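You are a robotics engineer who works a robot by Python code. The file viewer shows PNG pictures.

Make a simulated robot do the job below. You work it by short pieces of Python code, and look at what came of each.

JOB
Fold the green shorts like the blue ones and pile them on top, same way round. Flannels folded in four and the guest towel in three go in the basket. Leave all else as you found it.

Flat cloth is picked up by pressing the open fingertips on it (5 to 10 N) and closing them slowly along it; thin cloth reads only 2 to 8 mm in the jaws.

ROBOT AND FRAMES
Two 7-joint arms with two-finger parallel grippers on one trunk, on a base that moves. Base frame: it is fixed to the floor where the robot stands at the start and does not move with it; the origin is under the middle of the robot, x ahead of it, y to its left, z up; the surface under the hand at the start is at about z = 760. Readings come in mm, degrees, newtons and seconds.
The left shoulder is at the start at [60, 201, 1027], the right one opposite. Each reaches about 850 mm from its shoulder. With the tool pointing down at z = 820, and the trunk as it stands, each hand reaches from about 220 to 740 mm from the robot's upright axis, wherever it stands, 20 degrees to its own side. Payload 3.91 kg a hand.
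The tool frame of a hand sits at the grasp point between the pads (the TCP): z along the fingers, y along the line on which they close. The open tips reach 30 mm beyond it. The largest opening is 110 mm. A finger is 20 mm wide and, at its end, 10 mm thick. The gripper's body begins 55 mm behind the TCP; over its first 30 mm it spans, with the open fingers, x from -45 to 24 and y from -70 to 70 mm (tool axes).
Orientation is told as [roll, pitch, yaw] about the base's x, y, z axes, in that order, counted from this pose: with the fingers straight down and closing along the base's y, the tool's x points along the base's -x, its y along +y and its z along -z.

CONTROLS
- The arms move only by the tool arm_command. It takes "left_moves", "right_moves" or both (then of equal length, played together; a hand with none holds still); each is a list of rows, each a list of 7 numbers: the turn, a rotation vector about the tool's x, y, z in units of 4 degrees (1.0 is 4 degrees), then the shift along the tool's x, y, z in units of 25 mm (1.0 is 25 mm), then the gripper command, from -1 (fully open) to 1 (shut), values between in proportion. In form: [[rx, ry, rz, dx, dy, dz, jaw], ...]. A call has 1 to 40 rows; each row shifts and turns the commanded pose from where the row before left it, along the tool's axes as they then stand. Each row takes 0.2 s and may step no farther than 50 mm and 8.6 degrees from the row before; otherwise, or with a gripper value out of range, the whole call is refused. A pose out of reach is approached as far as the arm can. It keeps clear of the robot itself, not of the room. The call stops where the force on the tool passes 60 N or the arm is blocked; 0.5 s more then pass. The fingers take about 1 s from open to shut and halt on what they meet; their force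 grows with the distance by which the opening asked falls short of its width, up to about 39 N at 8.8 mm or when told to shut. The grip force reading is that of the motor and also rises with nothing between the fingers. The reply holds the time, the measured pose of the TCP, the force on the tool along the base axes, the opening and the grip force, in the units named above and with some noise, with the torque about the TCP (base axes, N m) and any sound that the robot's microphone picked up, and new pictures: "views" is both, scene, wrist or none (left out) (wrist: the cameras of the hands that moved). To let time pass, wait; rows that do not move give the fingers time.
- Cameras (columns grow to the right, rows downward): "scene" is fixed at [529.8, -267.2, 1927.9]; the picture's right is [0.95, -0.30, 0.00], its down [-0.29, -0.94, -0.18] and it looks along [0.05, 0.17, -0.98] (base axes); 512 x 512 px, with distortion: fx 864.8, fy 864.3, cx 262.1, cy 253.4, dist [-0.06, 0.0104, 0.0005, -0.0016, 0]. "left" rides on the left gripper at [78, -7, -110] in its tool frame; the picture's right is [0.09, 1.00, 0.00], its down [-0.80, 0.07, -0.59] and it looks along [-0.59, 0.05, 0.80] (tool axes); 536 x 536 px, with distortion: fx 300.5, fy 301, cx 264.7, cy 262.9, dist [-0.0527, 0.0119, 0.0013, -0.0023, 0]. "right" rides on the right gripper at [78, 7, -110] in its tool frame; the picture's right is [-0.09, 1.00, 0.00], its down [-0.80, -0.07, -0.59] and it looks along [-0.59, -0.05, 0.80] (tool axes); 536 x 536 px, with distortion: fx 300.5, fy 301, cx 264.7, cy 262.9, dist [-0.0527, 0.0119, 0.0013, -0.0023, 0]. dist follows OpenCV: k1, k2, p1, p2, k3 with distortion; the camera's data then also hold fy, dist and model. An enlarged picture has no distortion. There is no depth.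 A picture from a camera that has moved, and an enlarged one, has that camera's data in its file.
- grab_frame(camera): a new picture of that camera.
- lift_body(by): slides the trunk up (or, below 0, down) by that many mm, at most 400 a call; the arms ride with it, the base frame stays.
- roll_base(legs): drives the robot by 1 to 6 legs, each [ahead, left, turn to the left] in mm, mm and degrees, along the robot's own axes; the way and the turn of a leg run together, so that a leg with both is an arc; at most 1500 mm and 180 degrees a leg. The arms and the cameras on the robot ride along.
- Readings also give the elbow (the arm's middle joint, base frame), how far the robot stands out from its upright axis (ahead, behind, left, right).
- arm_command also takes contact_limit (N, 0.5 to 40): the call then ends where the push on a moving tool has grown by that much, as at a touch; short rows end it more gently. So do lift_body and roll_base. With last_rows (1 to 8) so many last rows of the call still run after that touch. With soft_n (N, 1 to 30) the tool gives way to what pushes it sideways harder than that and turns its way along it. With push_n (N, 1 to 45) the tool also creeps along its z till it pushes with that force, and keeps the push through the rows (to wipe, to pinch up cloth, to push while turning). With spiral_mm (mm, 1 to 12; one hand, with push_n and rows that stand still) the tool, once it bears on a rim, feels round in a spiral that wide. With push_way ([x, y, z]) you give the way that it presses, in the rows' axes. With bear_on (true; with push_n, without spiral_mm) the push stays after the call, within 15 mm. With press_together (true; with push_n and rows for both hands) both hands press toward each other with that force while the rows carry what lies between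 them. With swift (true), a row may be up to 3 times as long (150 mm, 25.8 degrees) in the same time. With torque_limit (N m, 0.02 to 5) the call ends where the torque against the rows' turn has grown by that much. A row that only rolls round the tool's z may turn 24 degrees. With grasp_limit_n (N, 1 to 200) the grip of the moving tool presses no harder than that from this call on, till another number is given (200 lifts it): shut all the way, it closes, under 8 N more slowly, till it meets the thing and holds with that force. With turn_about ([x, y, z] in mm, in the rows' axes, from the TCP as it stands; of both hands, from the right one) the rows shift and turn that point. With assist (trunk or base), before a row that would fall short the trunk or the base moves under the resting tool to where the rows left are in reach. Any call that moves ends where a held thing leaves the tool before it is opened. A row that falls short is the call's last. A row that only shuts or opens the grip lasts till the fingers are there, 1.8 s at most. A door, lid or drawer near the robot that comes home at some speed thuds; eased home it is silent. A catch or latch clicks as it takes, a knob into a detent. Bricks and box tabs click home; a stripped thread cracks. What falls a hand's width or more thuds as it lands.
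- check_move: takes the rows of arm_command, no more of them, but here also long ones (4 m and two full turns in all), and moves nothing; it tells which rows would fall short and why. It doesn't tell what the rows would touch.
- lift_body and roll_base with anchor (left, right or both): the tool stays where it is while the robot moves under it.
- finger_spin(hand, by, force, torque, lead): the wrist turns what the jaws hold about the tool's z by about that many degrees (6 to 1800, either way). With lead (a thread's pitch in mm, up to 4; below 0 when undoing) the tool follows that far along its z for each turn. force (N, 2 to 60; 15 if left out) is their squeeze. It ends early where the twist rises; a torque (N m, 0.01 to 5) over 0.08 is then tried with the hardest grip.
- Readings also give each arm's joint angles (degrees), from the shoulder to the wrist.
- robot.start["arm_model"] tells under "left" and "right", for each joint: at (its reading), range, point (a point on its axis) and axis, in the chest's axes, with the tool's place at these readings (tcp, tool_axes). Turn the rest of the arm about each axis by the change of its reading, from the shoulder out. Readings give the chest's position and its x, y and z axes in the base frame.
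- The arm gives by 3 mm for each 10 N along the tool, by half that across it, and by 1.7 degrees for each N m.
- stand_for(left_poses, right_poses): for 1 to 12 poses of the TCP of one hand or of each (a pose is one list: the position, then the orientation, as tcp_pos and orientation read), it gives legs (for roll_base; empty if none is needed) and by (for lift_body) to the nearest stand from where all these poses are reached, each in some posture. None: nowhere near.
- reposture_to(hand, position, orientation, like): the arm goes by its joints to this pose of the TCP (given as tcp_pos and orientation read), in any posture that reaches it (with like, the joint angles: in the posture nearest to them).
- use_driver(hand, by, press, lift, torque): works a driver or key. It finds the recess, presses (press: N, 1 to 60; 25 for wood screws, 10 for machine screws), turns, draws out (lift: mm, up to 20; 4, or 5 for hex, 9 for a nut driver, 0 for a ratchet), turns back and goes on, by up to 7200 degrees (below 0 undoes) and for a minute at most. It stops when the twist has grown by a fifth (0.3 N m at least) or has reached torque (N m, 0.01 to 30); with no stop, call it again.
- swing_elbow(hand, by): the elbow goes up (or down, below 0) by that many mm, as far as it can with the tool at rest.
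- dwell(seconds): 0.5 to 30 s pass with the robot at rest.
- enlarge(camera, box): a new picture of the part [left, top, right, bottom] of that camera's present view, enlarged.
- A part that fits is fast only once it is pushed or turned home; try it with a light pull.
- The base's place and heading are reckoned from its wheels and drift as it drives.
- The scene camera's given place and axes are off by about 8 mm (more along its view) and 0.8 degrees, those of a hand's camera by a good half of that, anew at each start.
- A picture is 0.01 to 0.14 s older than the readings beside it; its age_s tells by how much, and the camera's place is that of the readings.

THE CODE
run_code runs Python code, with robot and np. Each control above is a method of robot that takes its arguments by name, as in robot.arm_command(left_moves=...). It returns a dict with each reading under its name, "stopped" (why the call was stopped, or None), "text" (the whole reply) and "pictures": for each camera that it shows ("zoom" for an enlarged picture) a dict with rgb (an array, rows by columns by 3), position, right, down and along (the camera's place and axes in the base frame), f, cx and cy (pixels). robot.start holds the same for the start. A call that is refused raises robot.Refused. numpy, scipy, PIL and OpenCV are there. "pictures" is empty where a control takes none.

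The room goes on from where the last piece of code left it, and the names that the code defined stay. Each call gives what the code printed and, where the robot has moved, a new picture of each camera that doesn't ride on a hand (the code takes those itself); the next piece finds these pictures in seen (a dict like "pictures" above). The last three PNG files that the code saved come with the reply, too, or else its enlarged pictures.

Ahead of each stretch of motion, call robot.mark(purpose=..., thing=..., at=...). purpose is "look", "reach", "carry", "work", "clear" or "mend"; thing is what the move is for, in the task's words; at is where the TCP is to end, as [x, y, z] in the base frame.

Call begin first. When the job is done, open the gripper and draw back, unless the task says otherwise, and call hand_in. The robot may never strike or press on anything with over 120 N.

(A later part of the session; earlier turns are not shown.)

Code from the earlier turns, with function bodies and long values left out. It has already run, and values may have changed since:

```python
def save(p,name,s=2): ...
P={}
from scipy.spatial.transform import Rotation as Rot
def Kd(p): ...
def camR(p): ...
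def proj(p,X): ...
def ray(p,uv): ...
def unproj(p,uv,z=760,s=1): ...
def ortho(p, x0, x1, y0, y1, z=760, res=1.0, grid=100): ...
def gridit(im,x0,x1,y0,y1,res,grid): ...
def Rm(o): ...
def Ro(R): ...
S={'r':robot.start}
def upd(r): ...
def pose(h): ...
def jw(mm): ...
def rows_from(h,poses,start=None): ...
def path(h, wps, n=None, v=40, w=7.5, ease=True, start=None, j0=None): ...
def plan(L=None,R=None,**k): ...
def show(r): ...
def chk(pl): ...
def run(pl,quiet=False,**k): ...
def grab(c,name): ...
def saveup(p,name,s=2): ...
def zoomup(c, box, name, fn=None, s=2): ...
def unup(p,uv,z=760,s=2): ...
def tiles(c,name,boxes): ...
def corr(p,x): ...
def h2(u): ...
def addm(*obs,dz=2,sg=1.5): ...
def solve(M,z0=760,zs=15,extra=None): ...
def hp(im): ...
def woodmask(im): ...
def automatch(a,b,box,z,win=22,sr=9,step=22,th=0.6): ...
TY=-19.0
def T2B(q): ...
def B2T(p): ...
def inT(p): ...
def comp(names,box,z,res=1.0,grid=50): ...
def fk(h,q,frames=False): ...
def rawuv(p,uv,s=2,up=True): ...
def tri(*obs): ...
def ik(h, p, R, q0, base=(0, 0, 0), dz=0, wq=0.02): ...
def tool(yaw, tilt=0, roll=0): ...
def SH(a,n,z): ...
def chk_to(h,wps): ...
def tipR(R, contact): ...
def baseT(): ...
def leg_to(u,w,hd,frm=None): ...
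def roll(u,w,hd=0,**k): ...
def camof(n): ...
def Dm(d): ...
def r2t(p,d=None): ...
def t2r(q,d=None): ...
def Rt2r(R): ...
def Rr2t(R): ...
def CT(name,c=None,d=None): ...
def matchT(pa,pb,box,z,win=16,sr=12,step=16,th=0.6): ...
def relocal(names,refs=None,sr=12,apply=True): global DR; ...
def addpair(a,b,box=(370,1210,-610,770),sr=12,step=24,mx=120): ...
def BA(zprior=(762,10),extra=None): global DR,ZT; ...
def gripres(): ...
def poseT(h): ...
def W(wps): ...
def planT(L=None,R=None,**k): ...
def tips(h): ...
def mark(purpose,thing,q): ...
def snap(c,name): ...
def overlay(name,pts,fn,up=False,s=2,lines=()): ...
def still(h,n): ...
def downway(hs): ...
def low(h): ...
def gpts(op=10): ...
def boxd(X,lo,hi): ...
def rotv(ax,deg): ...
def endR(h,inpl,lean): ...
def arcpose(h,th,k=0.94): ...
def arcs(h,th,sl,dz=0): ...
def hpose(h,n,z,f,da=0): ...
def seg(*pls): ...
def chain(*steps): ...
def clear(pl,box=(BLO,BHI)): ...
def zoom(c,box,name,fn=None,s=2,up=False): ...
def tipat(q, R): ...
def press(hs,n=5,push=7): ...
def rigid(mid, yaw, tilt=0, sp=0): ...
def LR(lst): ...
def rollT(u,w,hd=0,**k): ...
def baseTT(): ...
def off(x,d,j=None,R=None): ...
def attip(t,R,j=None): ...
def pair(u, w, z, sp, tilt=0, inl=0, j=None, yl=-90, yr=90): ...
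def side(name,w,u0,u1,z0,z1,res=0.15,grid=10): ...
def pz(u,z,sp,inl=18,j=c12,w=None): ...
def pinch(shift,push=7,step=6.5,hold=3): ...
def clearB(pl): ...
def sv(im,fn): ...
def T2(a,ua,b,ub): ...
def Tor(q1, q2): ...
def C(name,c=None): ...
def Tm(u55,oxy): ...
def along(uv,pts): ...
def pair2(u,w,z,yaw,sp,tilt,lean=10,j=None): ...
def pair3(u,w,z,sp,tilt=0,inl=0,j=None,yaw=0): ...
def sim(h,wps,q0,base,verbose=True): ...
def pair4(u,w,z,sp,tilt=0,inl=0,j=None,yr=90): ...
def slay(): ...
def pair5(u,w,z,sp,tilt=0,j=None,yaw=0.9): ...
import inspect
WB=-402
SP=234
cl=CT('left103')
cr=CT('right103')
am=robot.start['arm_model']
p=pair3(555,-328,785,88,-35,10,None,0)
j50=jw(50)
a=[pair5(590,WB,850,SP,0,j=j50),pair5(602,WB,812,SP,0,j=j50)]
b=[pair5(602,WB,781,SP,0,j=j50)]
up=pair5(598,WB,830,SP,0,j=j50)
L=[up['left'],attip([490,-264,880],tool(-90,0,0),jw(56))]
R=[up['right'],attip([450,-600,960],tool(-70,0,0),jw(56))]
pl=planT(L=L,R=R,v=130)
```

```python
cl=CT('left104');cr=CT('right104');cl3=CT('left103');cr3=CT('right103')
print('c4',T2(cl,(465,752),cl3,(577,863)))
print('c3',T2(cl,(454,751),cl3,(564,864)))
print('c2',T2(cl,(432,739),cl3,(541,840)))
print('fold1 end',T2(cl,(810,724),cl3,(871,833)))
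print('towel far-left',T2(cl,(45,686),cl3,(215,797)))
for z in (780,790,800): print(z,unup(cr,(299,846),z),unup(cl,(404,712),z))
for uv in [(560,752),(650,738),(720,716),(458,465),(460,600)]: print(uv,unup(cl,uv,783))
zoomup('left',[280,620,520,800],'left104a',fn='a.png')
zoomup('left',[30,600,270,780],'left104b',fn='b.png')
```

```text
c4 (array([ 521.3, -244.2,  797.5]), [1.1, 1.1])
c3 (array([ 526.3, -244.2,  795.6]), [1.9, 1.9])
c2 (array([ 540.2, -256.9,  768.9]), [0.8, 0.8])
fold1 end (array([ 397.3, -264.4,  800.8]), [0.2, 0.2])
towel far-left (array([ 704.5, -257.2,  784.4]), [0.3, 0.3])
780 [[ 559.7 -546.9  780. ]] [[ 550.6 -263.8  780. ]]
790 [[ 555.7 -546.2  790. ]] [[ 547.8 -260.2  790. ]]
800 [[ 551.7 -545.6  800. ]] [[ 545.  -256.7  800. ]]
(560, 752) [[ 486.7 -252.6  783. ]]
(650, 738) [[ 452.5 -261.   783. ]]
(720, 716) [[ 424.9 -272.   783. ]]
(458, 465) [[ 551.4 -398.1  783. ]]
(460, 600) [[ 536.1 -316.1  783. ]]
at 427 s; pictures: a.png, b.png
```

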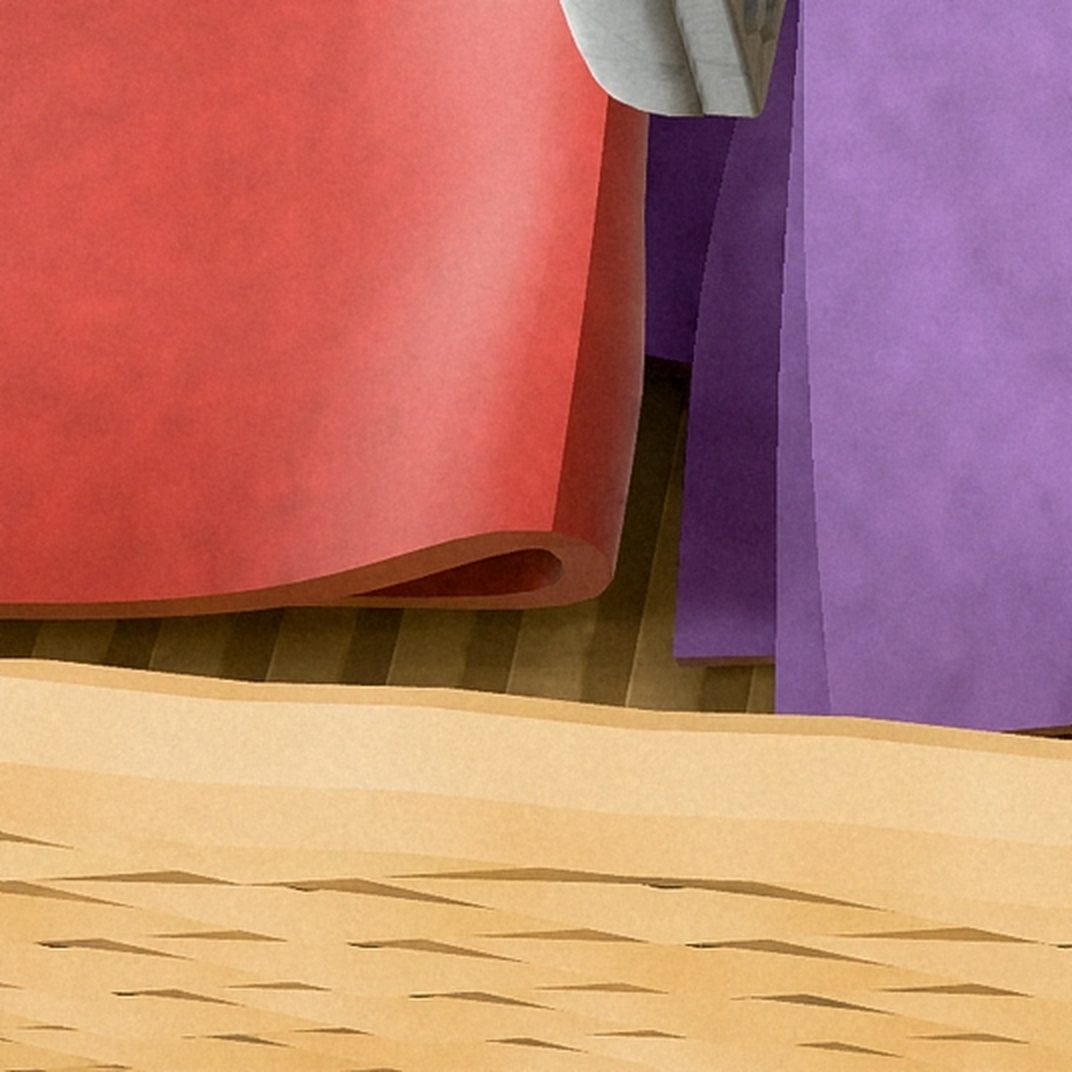

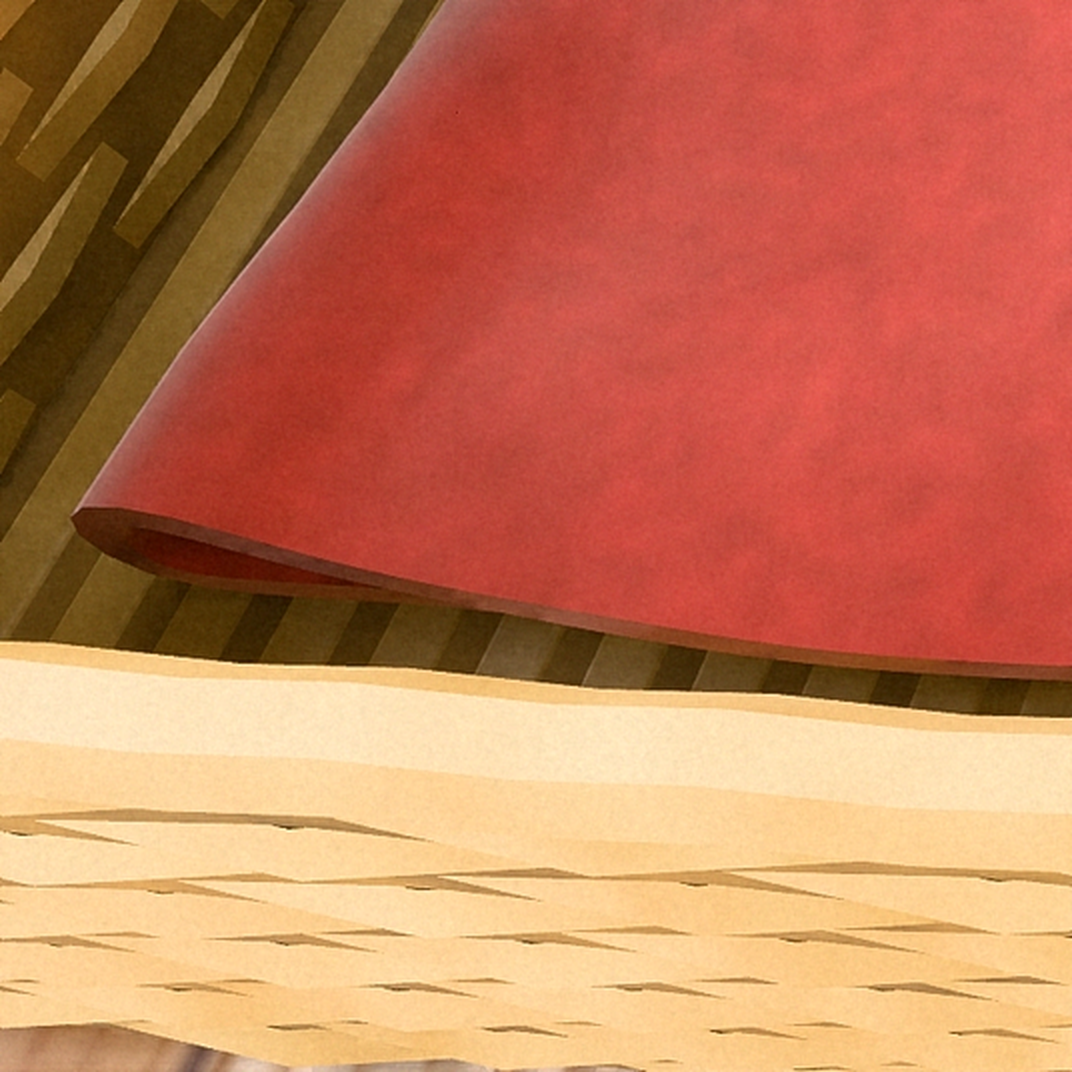

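```python
import dis,io
def src(f):
    s=io.StringIO(); dis.dis(f,file=s)
    out=[];line=[]
    for ins in dis.get_instructions(f):
        if ins.opname in ('RESUME','PUSH_NULL','POP_TOP','COPY','SWAP'): continue
        line.append((ins.argrepr or ins.opname.lower()).replace('NULL + ','').replace(' + NULL',''))
    print(f.__name__,f.__doc__,' '.join(line))
src(pinch); src(press); src(rollT); src(downway)
```

```text
pinch None step build_map rows max step build_tuple <code object <genexpr> at 0x7f9b2d8baf70, file "code69", line 4> make_function closure shift get_iter call call n shift items|self call get_iter to L4 unpack_sequence h, s S 'r' binary_subscr h '_opening' + binary_subscr o poseT h call 1 binary_subscr T np array|self s float call @ n / 25 / d range n call get_iter i build_list get_iter to L3 i 0 0 0 build_list map float d call list_extend jw o 1 i 1 + n / - * call list_append list_append to L2 end_for i build_list (0, 0, 0, 0, 0, 0, 1.0) list_extend build_list hold * + rows, h '_moves' + store_subscr 1.0 JAW h store_subscr to L1 end_for upd robot arm_command () build_map rows dict_merge push downway list shift call call ('push_n', 'push_way') build_const_key_map dict_merge call_function_ex call r show r call print shift get_iter h build_map get_iter to L6 h, h tips h call round low h call 1 call build_tuple map_add to L5 end_for h call r return_value i reraise h reraise
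press None upd robot arm_command () build_map hs get_iter h build_map get_iter to L2 h, h '_moves' + still h, n call map_add to L1 end_for h dict_merge push downway hs call ('push_n', 'push_way') build_const_key_map dict_merge call_function_ex call r show r call print hs get_iter h build_map get_iter to L4 h, h tips h call round low h call 1 call build_tuple map_add to L3 end_for h call r return_value h reraise h reraise
rollT None B2T t2r u, w 0 build_list call call q roll q 0 binary_subscr q 1 binary_subscr hd DR 2 binary_subscr - build_tuple build_map k dict_merge call_function_ex return_value
downway None np mean|self hs get_iter h build_list get_iter to L2 h pose h call 1 binary_subscr T np array|self build_list (0, 0, -1.0) list_extend call @ list_append to L1 end_for h 0 call v, v np linalg norm|self v call / tolist|self call return_value h reraise
at 427 s; pictures: none, as the robot has not moved
```

```python
Rl=tool(-82,0,0)
pl=planT(L=[attip([481,-269,820],Rl,jw(56)),attip([479,-270,786],Rl,jw(56))],v=90)
print(clearB(pl),chk(pl)['text'][:200])
mark('mend','purple flannel',[479,-270,780])
r=run(pl,quiet=True)
press(['left'],n=3,push=7)
pinch({'left':[-14*np.cos(np.radians(8)),-14*np.sin(np.radians(8)),0]},push=7.5,step=5.5)
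snap('left','left105'); saveup(P['left105'],'l105.png',2)
```

```text
left 3 rows {'near': 25, 'far': 191, 'left': 17, 'right': 266} min z 788.0
every row is in reach
None every row is in reach
t 429.4 stopped: None
  left [366.4, -408.0, 812.9] [0.0, 0.5, -100.5] F [-0.8, -0.1, 3.1] open 55.8 gf 0.4 J [-32.2, 41.2, -26.1, 125.4, -9.1, 20.8, -62.6] el [277.0, -343.0, 1306.0]
  right [235.2, -713.4, 989.5] [-0.2, 0.0, -88.5] F [0.4, -0.2, 0.0] open 55.3 gf 0.1 J [0.7, 3.7, 16.2, 123.5, 156.5, -60.9, -80.9] el [-33.0, -762.0, 1344.0]
  base [-9.6, -431.5, -17.7] trunk [-471.0, 119.0] out [410.0, 290.0, 300.0, 390.0]
{'left': (array([ 478. , -269.3,  782.9]), np.float64(782.8))}
t 432.3 stopped: None
  left [353.5, -406.5, 811.3] [0.1, 0.4, -100.4] F [2.2, 0.2, 7.3] open 8.7 gf 39.5 J [-33.8, 41.1, -26.5, 127.9, -9.2, 18.7, -61.2] el [272.0, -346.0, 1308.0]
  right [235.3, -713.3, 989.4] [-0.2, -0.1, -88.5] F [0.4, -0.2, -0.1] open 55.3 gf 0.0 J [0.7, 3.7, 16.2, 123.5, 156.5, -60.9, -80.9] el [-33.0, -762.0, 1344.0]
  base [-9.6, -431.5, -17.7] trunk [-471.0, 119.0] out [400.0, 290.0, 300.0, 390.0]
{'left': (array([ 465.3, -272. ,  781.3]), np.float64(781.2))}
at 432 s; pictures: scene, l105.png
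```

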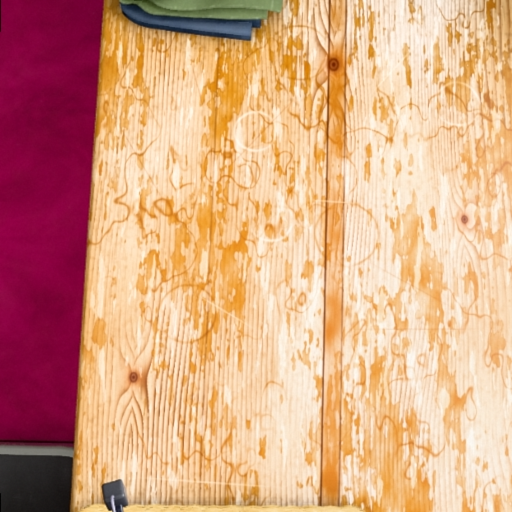

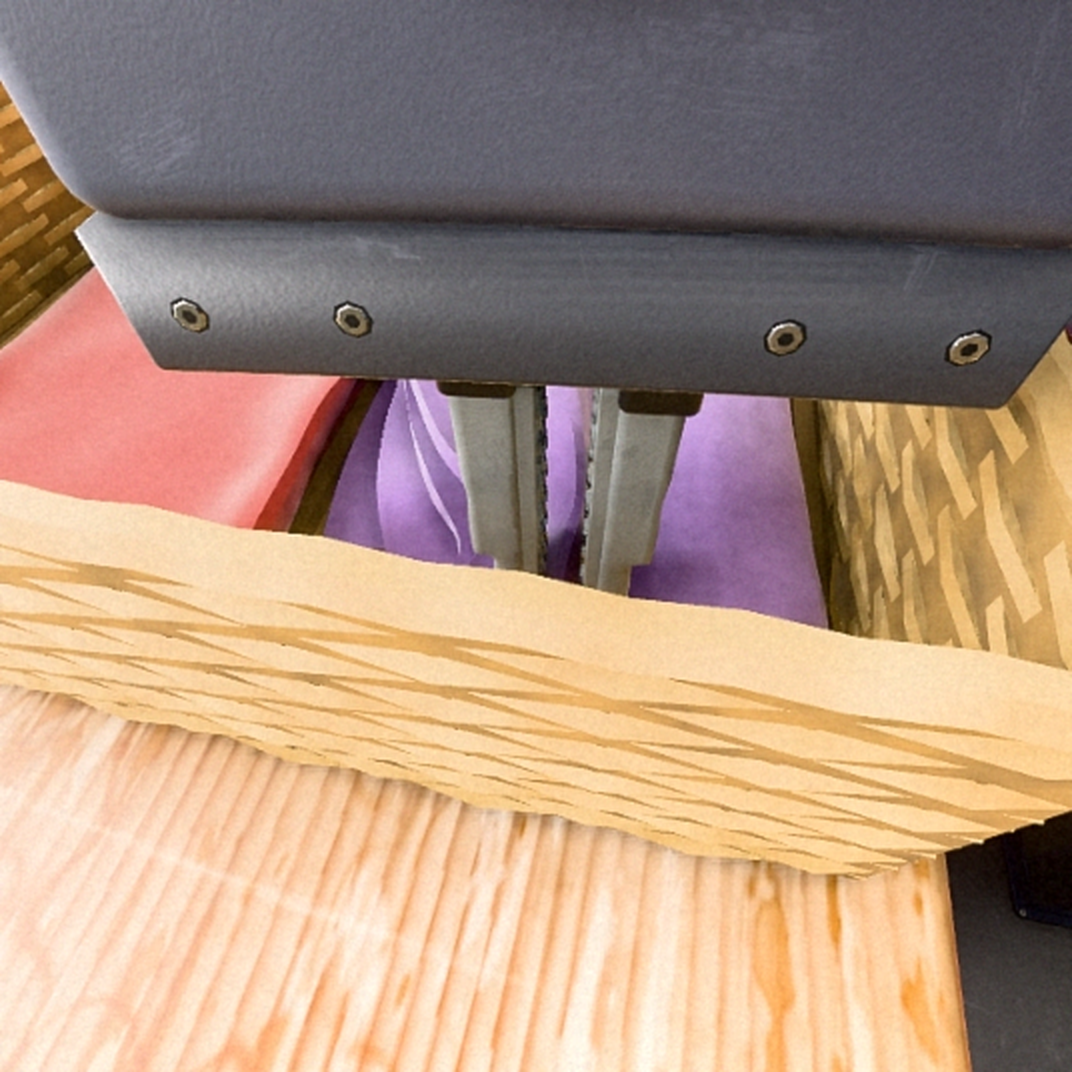

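```python
pl=planT(L=[attip([470,-290,900],tool(-82,0,0),None),attip([485,-300,1020],tool(-70,0,0),None),attip([540,-280,1150],tool(-35,5,0),None)],v=130)
print(clearB(pl),chk(pl)['text'][:200])
mark('mend','purple flannel',[540,-280,1150])
r=run(pl)
snap('left','left106'); saveup(P['left106'],'l106.png',2)
snap('right','right106'); saveup(P['right106'],'r106.png',2)
```

```text
left 20 rows {'near': 33, 'far': 206, 'left': 35, 'right': 261} min z 806.1
every row is in reach
None every row is in reach
t 437.5 stopped: None
  left [419.9, -433.8, 1177.2] [-0.2, -4.8, -53.9] F [0.2, 0.1, -0.3] open 8.0 gf 38.0 J [-55.3, 13.5, -35.3, 82.3, -9.5, 89.0, -15.8] el [164.0, -227.0, 1358.0]
  right [235.4, -713.2, 989.5] [-0.2, -0.1, -88.5] F [0.5, -0.2, -0.1] open 55.3 gf 0.1 J [0.7, 3.7, 16.2, 123.5, 156.4, -60.9, -80.8] el [-33.0, -763.0, 1344.0]
  base [-9.6, -431.5, -17.7] trunk [-471.0, 119.0] out [460.0, 290.0, 320.0, 390.0]
at 439 s; pictures: scene, l106.png, r106.png
```

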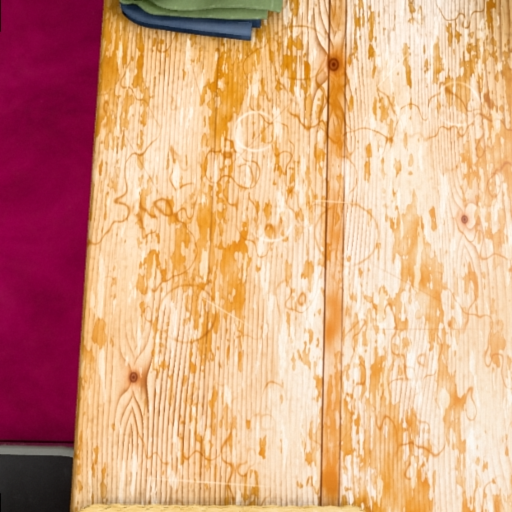

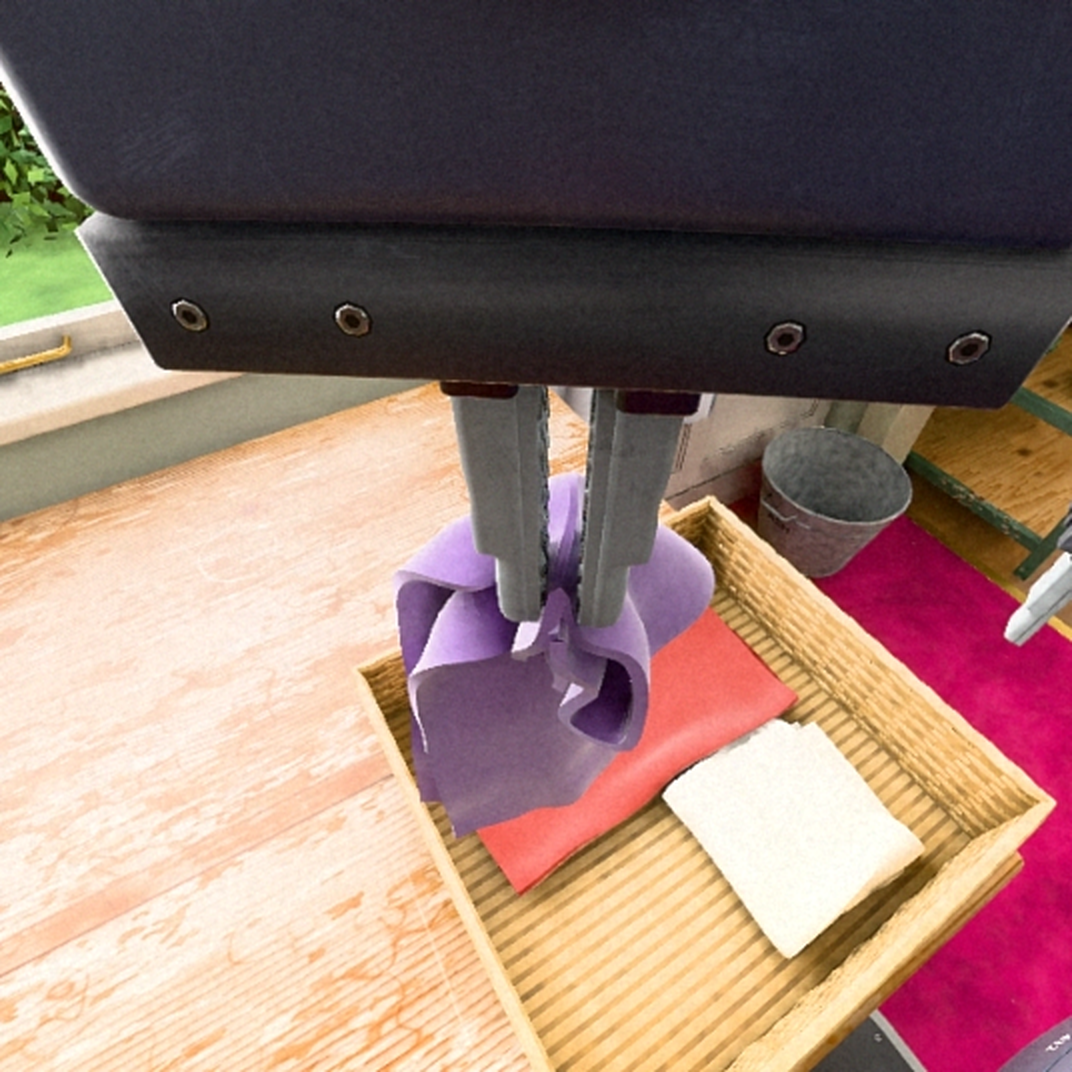

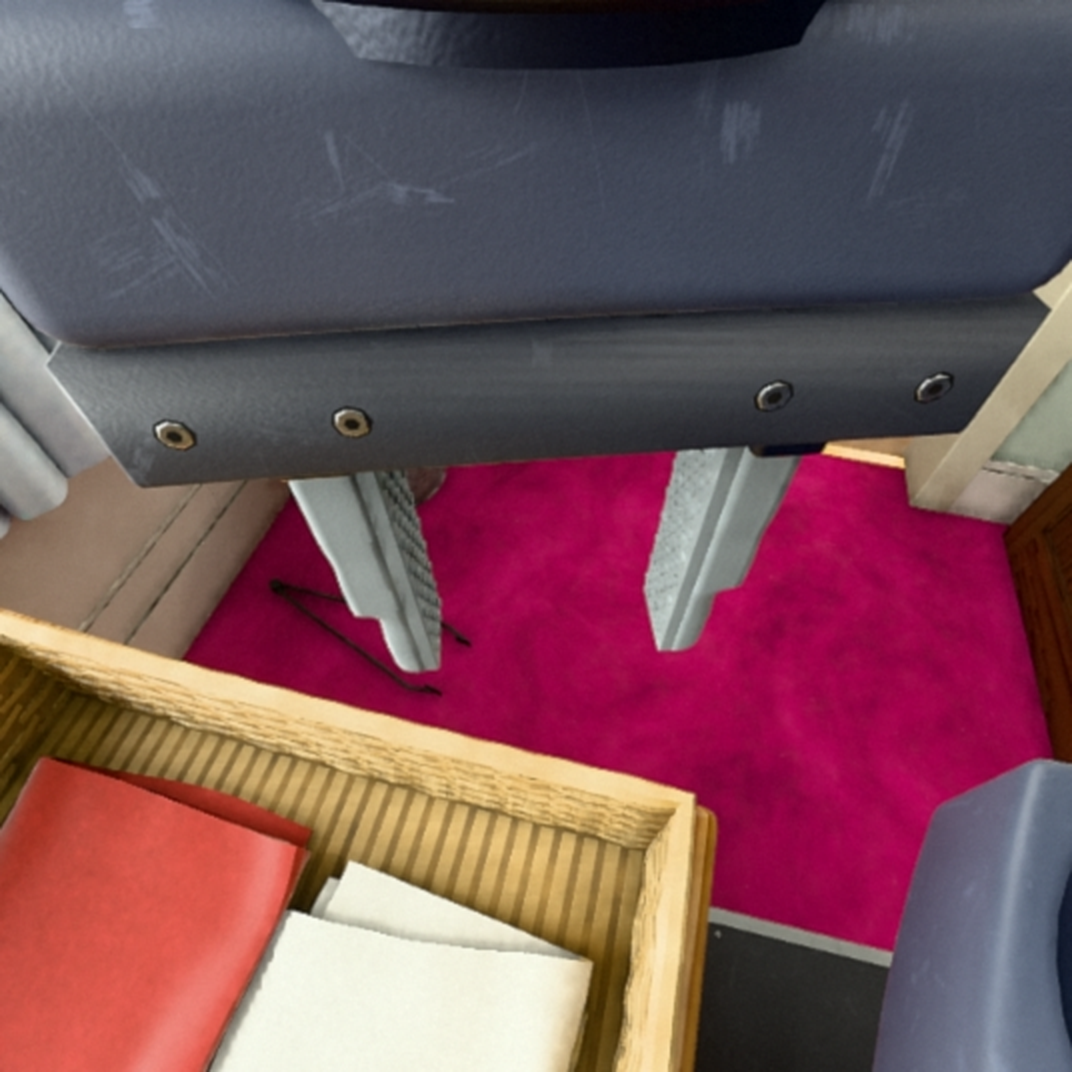

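```python
src(sim); src(ik)
print(S['r']['left_joints'] if 'left_joints' in S['r'] else [k for k in S['r'].keys()])
```

```text
sim None np array|self q0 float call q 0 worst wps get_iter to L3 unpack_sequence p, R j ik h, p R, q base call unpack_sequence q, e pts max worst, e call worst verbose to_bool to L2 to L1 print '  ' np round|self p call np round|self q call round e 1 call call to L1 end_for worst, q build_tuple return_value
ik None h q0 wq Rc pc Rot from_euler|self 'z' base 2 binary_subscr True ('degrees',) call_kw as_matrix|self call Rb np array|self base 0 binary_subscr base 1 binary_subscr 1034.5 dz + build_list call Rb np array|self build_list (7, 1, 0) list_extend call @ + o Rb T np array|self p call o - @ pc Rb T R @ Rc np array|self AM h binary_subscr 'range' binary_subscr call rg np clip|self q0 rg None None build_slice 0 build_tuple binary_subscr 3 + rg None None build_slice 1 build_tuple binary_subscr 3 - call q0 Rc h pc q0 wq build_tuple <code object f at 0x7f9b2d1df6e0, file "code13", line 10> make_function closure f least_squares f q0 rg None None build_slice 0 build_tuple binary_subscr 2 + rg None None build_slice 1 build_tuple binary_subscr 2 - build_tuple ('bounds',) call_kw s fk h s x True call unpack_sequence a, A pts s x np linalg norm|self s fun None 6 binary_slice call pts, Rb T @ o + build_tuple return_value
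['stopped', 'text', 'time_s', 'left_tcp_pos', 'left_orientation', 'left_force', 'left_moment', 'left_opening', 'left_grasp_force', 'left_joint angles', 'left_elbow', 'right_tcp_pos', 'right_orientation', 'right_force', 'right_moment', 'right_opening', 'right_grasp_force', 'right_joint angles', 'right_elbow', "left joints allow a turn about the tool's z of", 'trunk travel left (down, up)', 'robot x, y, heading', 'stands out', 'chest position', 'chest axes', 'pictures']
at 439 s; pictures: none, as the robot has not moved
```

```python
print(S['r']['chest position'])
dz0=S['r']['chest position'][2]-1034.5
def tst(base,seq,q0):
    for h in ('left','right'):
        q=np.array(q0[h],float)
        for p in seq:
            q,e,pts=ik(h,p[h][0],p[h][1],q,base,dz0)
            print(h,np.round(p[h][0]),np.round(q),round(e,1),'el',np.round(pts[3]))
seq=[pair3(590,-50,768,88,0,10),pair3(560,-100,1000,88,0,10),pair3(440,-328,1030,88,0,10),pair3(415,-328,915,88,-5,10),pair3(490,-328,850,88,-22,10),pair3(555,-328,790,88,-35,10)]
tst((125,-190,0),seq,{'left':[-30,40,-20,100,-10,45,-65],'right':[20,40,10,100,-25,45,-70]})
print('flipped')
q=np.array([0.7,3.7,16.2,123.5,156.4,-60.9,110])
for p in seq:
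    q,e,pts=ik('right',p['right'][0],p['right'][1],q,(125,-190,0),dz0); print(np.round(q),round(e,1))
```

```text
[-12.4, -435.9, 1030.9]
left [590.  -1. 798.] [ -3.  44.  -9. 104.  -7.  32. -88.] 0.0 el [ 425.   85. 1259.]
left [ 560.  -51. 1030.] [-18.  18.  -5.  99.  -9.  66. -72.] 0.0 el [ 288.   93. 1341.]
left [ 440. -279. 1060.] [-49.  26.   4.  98.  -8.  65. -33.] 0.0 el [ 286.   13. 1351.]
left [ 418. -279.  944.] [-46.  35.   4. 110.  -7.  46. -34.] 0.0 el [ 324.  -22. 1335.]
left [ 501. -279.  877.] [-29.  55.   7.  89.  -1.  60. -50.] 0.0 el [ 432.  -44. 1256.]
left [ 572. -279.  814.] [-21.  75.   7.  61.   1.  79. -56.] 0.0 el [ 495.  -66. 1149.]
right [590. -99. 798.] [-24.  63.   9.  86. -27.  39. -40.] 0.0 el [ 465. -326. 1213.]
right [ 560. -149. 1030.] [-25.  34.  15.  88. -18.  67. -44.] 0.0 el [ 362. -411. 1317.]
right [ 440. -377. 1060.] [-14.  -6.  -1. 116. -10.  72. -73.] 0.0 el [ 155. -513. 1340.]
right [ 418. -377.  944.] [ -9.   4.  -5. 131. -12.  52. -77.] 0.0 el [ 213. -502. 1345.]
right [ 501. -377.  877.] [ -2.  34.  -5. 107.  -8.  62. -81.] 0.0 el [ 377. -479. 1295.]
right [ 572. -377.  814.] [  1.  57.  -5.  79.  -6.  78. -83.] 0.0 el [ 472. -460. 1200.]
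flipped
[-25.  63.   7.  86. 156. -38. 139.] 0.0
[-25.  34.  15.  88. 162. -67. 136.] 0.0
[-71. -10. -51. 116. 162. -75. 116.] 0.1
[-110.  -24.  -93.  131.  144.  -62.  131.] 0.0
[-127.  -80.  -90.  107.  113. -106.  151.] 4.5
[-127.  -82. -101.   92.  113. -101.  138.] 54.5
at 439 s; pictures: none, as the robot has not moved
```

```python
src(mark)
mark('carry','purple flannel',[536,-59,1150])
r=rollT(125,-190,0)
print(baseTT(),tips('left'),tips('right'))
snap('left','left107'); snap('scene','sc107')
relocal(['left107'],refs=['sc18','left83','left86','right86'],sr=18)
print(baseTT(),tips('left'),tips('right'))
saveup(P['left107'],'l107.png',2)
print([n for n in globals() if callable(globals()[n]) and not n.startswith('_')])
```

```text
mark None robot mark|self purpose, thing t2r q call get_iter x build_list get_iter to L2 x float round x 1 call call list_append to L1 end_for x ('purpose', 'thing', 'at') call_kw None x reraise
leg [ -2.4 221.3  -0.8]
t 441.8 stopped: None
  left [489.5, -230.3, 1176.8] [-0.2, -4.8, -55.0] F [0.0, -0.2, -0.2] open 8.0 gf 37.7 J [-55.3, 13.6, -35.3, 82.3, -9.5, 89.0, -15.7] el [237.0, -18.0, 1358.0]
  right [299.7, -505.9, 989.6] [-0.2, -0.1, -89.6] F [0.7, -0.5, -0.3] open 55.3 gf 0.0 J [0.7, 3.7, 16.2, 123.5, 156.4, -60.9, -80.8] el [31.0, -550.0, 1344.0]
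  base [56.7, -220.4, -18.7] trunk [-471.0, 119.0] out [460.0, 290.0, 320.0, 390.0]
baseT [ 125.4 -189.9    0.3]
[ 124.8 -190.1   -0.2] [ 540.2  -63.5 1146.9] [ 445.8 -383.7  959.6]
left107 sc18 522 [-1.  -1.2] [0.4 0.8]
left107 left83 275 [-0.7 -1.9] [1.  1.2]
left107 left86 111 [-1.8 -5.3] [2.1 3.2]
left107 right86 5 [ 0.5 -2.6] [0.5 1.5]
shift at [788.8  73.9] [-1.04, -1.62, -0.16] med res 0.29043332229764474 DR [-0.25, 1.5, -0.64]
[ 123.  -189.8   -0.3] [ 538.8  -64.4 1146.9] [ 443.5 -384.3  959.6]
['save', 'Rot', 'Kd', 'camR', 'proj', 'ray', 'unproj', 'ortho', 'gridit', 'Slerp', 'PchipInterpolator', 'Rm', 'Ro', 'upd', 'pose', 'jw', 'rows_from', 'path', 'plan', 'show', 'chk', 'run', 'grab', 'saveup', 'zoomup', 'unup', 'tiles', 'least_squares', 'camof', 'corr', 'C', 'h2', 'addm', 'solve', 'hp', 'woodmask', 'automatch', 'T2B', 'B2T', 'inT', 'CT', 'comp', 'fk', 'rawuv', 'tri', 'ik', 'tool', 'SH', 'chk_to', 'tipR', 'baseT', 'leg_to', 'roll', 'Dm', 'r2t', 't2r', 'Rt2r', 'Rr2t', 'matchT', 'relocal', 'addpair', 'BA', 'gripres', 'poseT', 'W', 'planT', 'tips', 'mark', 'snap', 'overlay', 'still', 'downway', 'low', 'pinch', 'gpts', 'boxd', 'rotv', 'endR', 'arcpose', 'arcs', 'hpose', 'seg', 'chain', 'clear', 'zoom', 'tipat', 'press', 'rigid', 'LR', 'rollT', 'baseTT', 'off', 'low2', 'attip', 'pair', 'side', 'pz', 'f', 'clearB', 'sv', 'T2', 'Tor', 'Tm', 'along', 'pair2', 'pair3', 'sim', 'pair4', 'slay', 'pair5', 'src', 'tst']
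at 443 s; pictures: scene, l107.png
```

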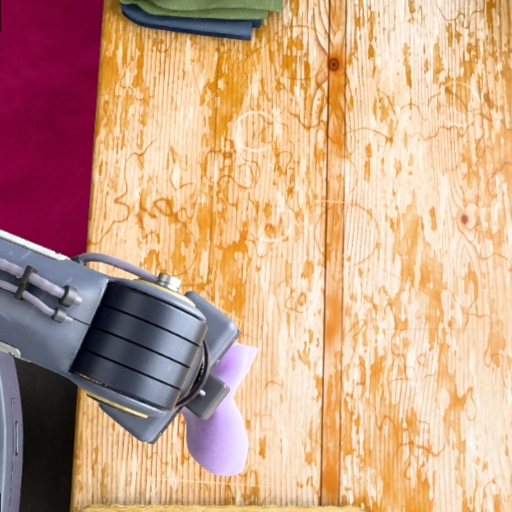

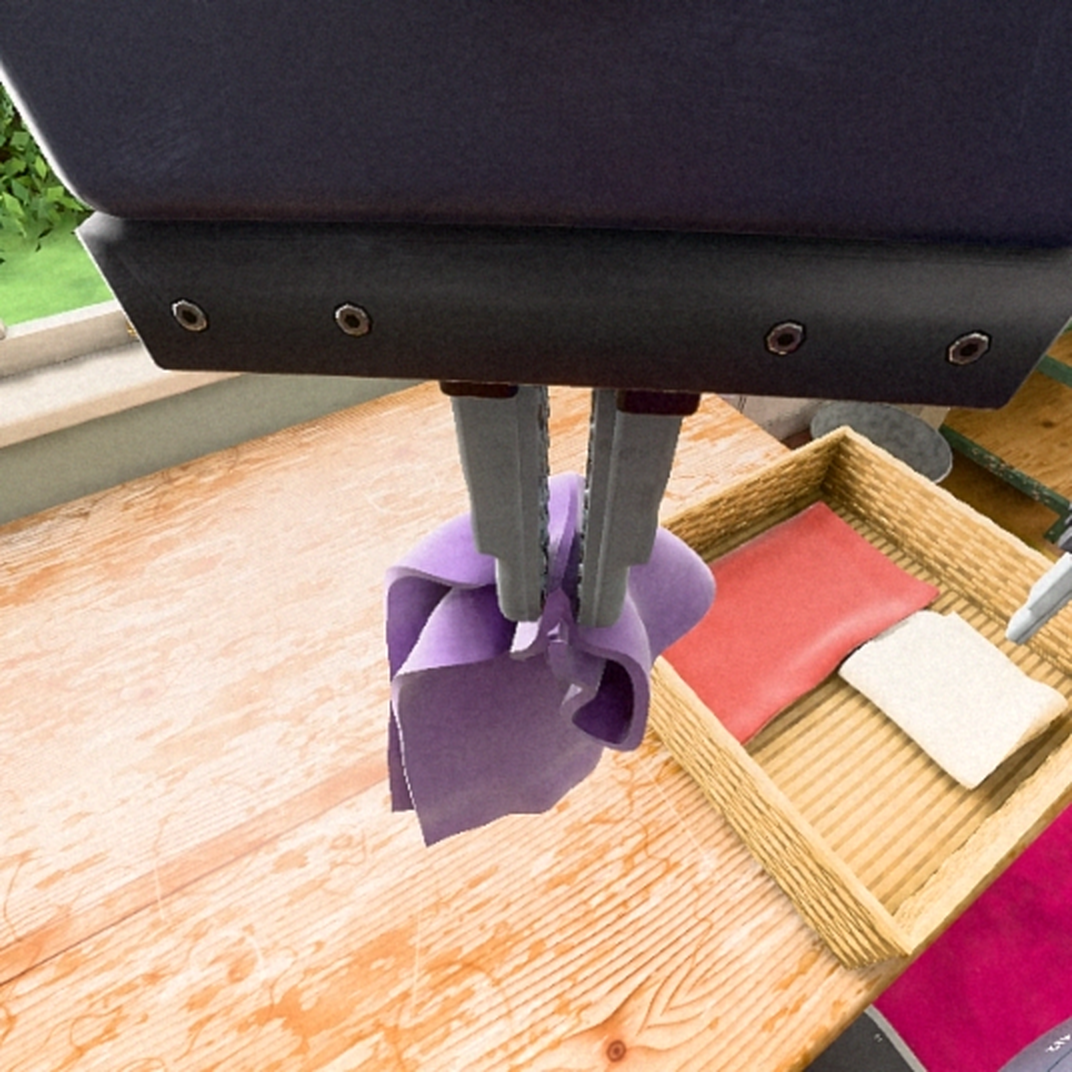

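```python
src(Ro)
pT,RT,_=attip([500,-330,980],tool(90,0,0),None)
pr=t2r(pT); Rr=Rt2r(RT); ori=Ro(Rr); print(pr,ori)
q,e,pts=ik('right',pT,RT,np.array([-5,10,0,115,-10,60,-75.]),tuple(baseTT()),dz0); print(q,e)
mark('reach','purple flannel',pT)
r=robot.reposture_to(hand='right',position=[float(x) for x in pr],orientation=[float(x) for x in ori],like=[float(x) for x in q]); upd(r); show(r)
a=[attip([680,-45,1110],tool(-12,14,0),None),attip([790,-40,1075],tool(0,22,0),None)]
b=[attip([745,-40,1030],tool(0,22,0),None),attip([690,-40,985],tool(0,22,0),None),attip([590,-40,885],tool(0,20,0),None),attip([510,-40,812],tool(0,15,0),None),attip([462,-40,790],tool(0,10,0),None)]
pl=chain((a,None,dict(v=130)),(b,None,dict(v=110)))
print(clearB(pl),chk(pl)['text'][:200])
mark('mend','purple flannel',[462,-40,790])
r=run(pl)
snap('left','left108'); saveup(P['left108'],'l108.png',2)
snap('right','right108'); saveup(P['right108'],'r108.png',2)
snap('scene','sc108')
```

```text
Ro None Rot from_matrix|self R R0 T @ call as_euler|self 'xyz' True ('degrees',) call_kw return_value
[  325.9  -503.9 -1010. ] [-180.     0.   179.4]
[ -1.8 -11.2  -2.  126.1 -22.3  66.8 -81.3] 0.0031897532058107
Traceback (most recent call last):
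  File "code174", line 6, in <module>
    r=robot.reposture_to(hand='right',position=[float(x) for x in pr],orientation=[float(x) for x in ori],like=[float(x) for x in q]); upd(r); show(r)
Refused: it found no way there; nothing moved
at 444 s; pictures: scene
```

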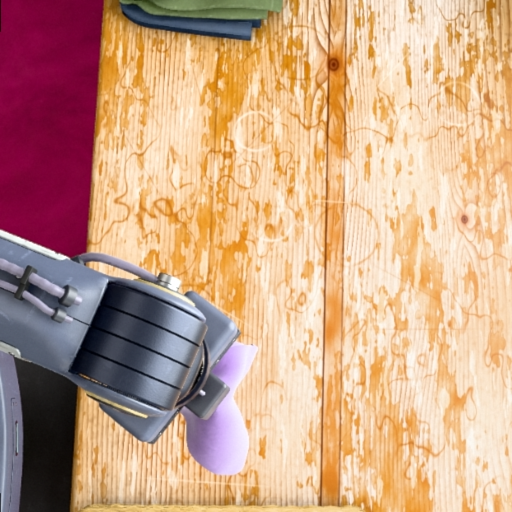

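```python
for fn in (T2B,B2T,inT,t2r,r2t,Rt2r,Rr2t,baseT,baseTT,Dm): src(fn)
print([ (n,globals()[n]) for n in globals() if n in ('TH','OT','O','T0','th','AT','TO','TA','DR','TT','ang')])
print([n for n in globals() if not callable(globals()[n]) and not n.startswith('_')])
```

```text
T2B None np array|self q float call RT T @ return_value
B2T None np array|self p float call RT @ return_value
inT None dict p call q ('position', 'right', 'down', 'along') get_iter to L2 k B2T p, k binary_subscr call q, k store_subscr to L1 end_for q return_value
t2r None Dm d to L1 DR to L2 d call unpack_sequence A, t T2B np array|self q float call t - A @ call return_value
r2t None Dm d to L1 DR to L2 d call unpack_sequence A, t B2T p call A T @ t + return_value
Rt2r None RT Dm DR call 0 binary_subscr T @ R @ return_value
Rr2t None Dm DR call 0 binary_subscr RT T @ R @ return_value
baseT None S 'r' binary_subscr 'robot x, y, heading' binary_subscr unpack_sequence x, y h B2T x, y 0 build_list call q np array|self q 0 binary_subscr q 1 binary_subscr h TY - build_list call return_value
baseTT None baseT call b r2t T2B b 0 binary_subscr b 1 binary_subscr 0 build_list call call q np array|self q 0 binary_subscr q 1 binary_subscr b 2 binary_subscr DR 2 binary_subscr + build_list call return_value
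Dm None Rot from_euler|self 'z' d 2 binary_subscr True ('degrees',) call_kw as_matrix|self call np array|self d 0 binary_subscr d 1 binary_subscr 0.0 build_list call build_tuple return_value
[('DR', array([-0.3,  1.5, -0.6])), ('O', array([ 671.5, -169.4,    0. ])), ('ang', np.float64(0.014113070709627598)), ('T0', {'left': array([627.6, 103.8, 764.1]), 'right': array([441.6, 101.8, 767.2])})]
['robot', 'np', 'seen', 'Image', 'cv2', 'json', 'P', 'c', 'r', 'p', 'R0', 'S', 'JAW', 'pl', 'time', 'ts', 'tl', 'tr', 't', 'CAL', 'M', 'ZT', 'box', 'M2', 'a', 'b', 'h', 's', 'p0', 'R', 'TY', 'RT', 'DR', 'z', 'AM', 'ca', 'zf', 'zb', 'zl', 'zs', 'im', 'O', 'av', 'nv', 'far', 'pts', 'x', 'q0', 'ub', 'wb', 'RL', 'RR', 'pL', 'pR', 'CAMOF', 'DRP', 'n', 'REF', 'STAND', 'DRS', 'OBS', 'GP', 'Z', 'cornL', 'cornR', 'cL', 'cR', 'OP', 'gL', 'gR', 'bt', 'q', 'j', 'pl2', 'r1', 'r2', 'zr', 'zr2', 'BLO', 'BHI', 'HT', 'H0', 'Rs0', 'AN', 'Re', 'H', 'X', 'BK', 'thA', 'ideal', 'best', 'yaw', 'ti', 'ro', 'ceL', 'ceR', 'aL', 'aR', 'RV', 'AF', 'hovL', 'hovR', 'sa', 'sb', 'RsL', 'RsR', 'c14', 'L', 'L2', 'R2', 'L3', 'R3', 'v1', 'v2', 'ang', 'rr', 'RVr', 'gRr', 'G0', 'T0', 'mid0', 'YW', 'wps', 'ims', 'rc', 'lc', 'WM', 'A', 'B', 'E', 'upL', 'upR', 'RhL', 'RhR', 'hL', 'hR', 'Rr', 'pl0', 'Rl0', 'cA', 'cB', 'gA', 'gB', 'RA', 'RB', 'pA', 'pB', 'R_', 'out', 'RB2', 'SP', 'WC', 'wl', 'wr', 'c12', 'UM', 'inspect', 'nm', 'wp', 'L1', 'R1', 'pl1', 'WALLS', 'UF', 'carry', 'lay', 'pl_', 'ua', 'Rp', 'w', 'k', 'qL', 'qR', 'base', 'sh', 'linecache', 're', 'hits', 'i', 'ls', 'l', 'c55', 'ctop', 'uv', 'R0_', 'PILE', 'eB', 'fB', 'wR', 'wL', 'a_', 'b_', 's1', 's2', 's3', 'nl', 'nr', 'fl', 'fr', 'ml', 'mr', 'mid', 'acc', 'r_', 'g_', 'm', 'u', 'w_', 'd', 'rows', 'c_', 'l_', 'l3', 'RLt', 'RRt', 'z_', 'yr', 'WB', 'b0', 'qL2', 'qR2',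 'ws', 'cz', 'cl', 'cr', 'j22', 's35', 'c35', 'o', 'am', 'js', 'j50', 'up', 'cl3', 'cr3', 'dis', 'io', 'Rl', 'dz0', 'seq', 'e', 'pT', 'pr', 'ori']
at 444 s; pictures: none, as the robot has not moved
```

```python
print(TY)
RT=Rot.from_euler('z',TY,degrees=True).as_matrix()
print(baseTT(),tips('left'),tips('right'))
pT_,RT_,_=attip([500,-330,980],tool(90,0,0),None)
pr_=t2r(pT_); ori_=Ro(Rt2r(RT_)); print(pr_,ori_)
q_,e_,pts_=ik('right',pT_,RT_,np.array([-5,10,0,115,-10,60,-75.]),tuple(baseTT()),dz0); print(q_,e_)
```

```text
-19.0
[ 123.  -189.8   -0.3] [ 538.8  -64.4 1146.9] [ 443.5 -384.3  959.6]
[ 370.3 -472.2 1010. ] [ 0.   0.  71.6]
[-17.7  13.3   4.2 110.8 -21.5  65.5 -57.8] 0.004610595526857989
at 444 s; pictures: none, as the robot has not moved
```

```python
mark('reach','purple flannel',pT_)
r=robot.reposture_to(hand='right',position=[float(x) for x in pr_],orientation=[float(x) for x in ori_],like=[float(x) for x in q_]); upd(r); show(r)
a=[attip([680,-45,1110],tool(-12,14,0),None),attip([790,-40,1075],tool(0,22,0),None)]
b=[attip([745,-40,1030],tool(0,22,0),None),attip([690,-40,985],tool(0,22,0),None),attip([590,-40,885],tool(0,20,0),None),attip([510,-40,812],tool(0,15,0),None),attip([462,-40,790],tool(0,10,0),None)]
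pl=chain((a,None,dict(v=130)),(b,None,dict(v=110)))
tx=chk(pl)['text']; print(clearB(pl),tx[:200])
if 'every row' in tx:
    mark('mend','purple flannel',[462,-40,790])
    r=run(pl)
snap('left','left108'); saveup(P['left108'],'l108.png',2)
snap('right','right108'); saveup(P['right108'],'r108.png',2)
snap('scene','sc108')
```

```text
t 449.2 stopped: None
  left [489.5, -230.6, 1176.8] [-0.2, -4.8, -55.0] F [0.2, 0.0, 0.0] open 8.0 gf 37.8 J [-55.3, 13.5, -35.3, 82.4, -9.5, 89.0, -15.7] el [237.0, -18.0, 1358.0]
  right [370.9, -472.4, 1010.2] [0.0, 0.2, 71.4] F [0.8, -0.3, -0.1] open 55.3 gf 0.0 J [-19.4, 14.6, 3.0, 110.1, -21.6, 64.9, -57.1] el [96.0, -541.0, 1344.0]
  base [56.6, -220.5, -18.7] trunk [-471.0, 119.0] out [460.0, 290.0, 320.0, 360.0]
every row is in reach
left 20 rows {'near': 117, 'far': 200, 'left': 115, 'right': 492} min z 790.2
None every row is in reach
t 454.4 stopped: None
  left [420.2, -183.6, 819.6] [0.0, -10.1, -18.4] F [0.5, -0.2, 0.5] open 7.7 gf 37.6 J [-41.2, 39.2, -35.9, 137.2, 1.0, 3.5, 10.7] el [316.0, -145.0, 1321.0]
  right [370.0, -472.3, 1009.8] [0.0, 0.2, 71.4] F [0.8, -0.4, -0.1] open 55.3 gf 0.1 J [-19.5, 14.4, 3.1, 110.3, -21.6, 64.9, -57.0] el [95.0, -541.0, 1344.0]
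  base [56.6, -220.5, -18.7] trunk [-471.0, 119.0] out [430.0, 290.0, 300.0, 360.0]
at 454 s; pictures: scene, l108.png, r108.png
```

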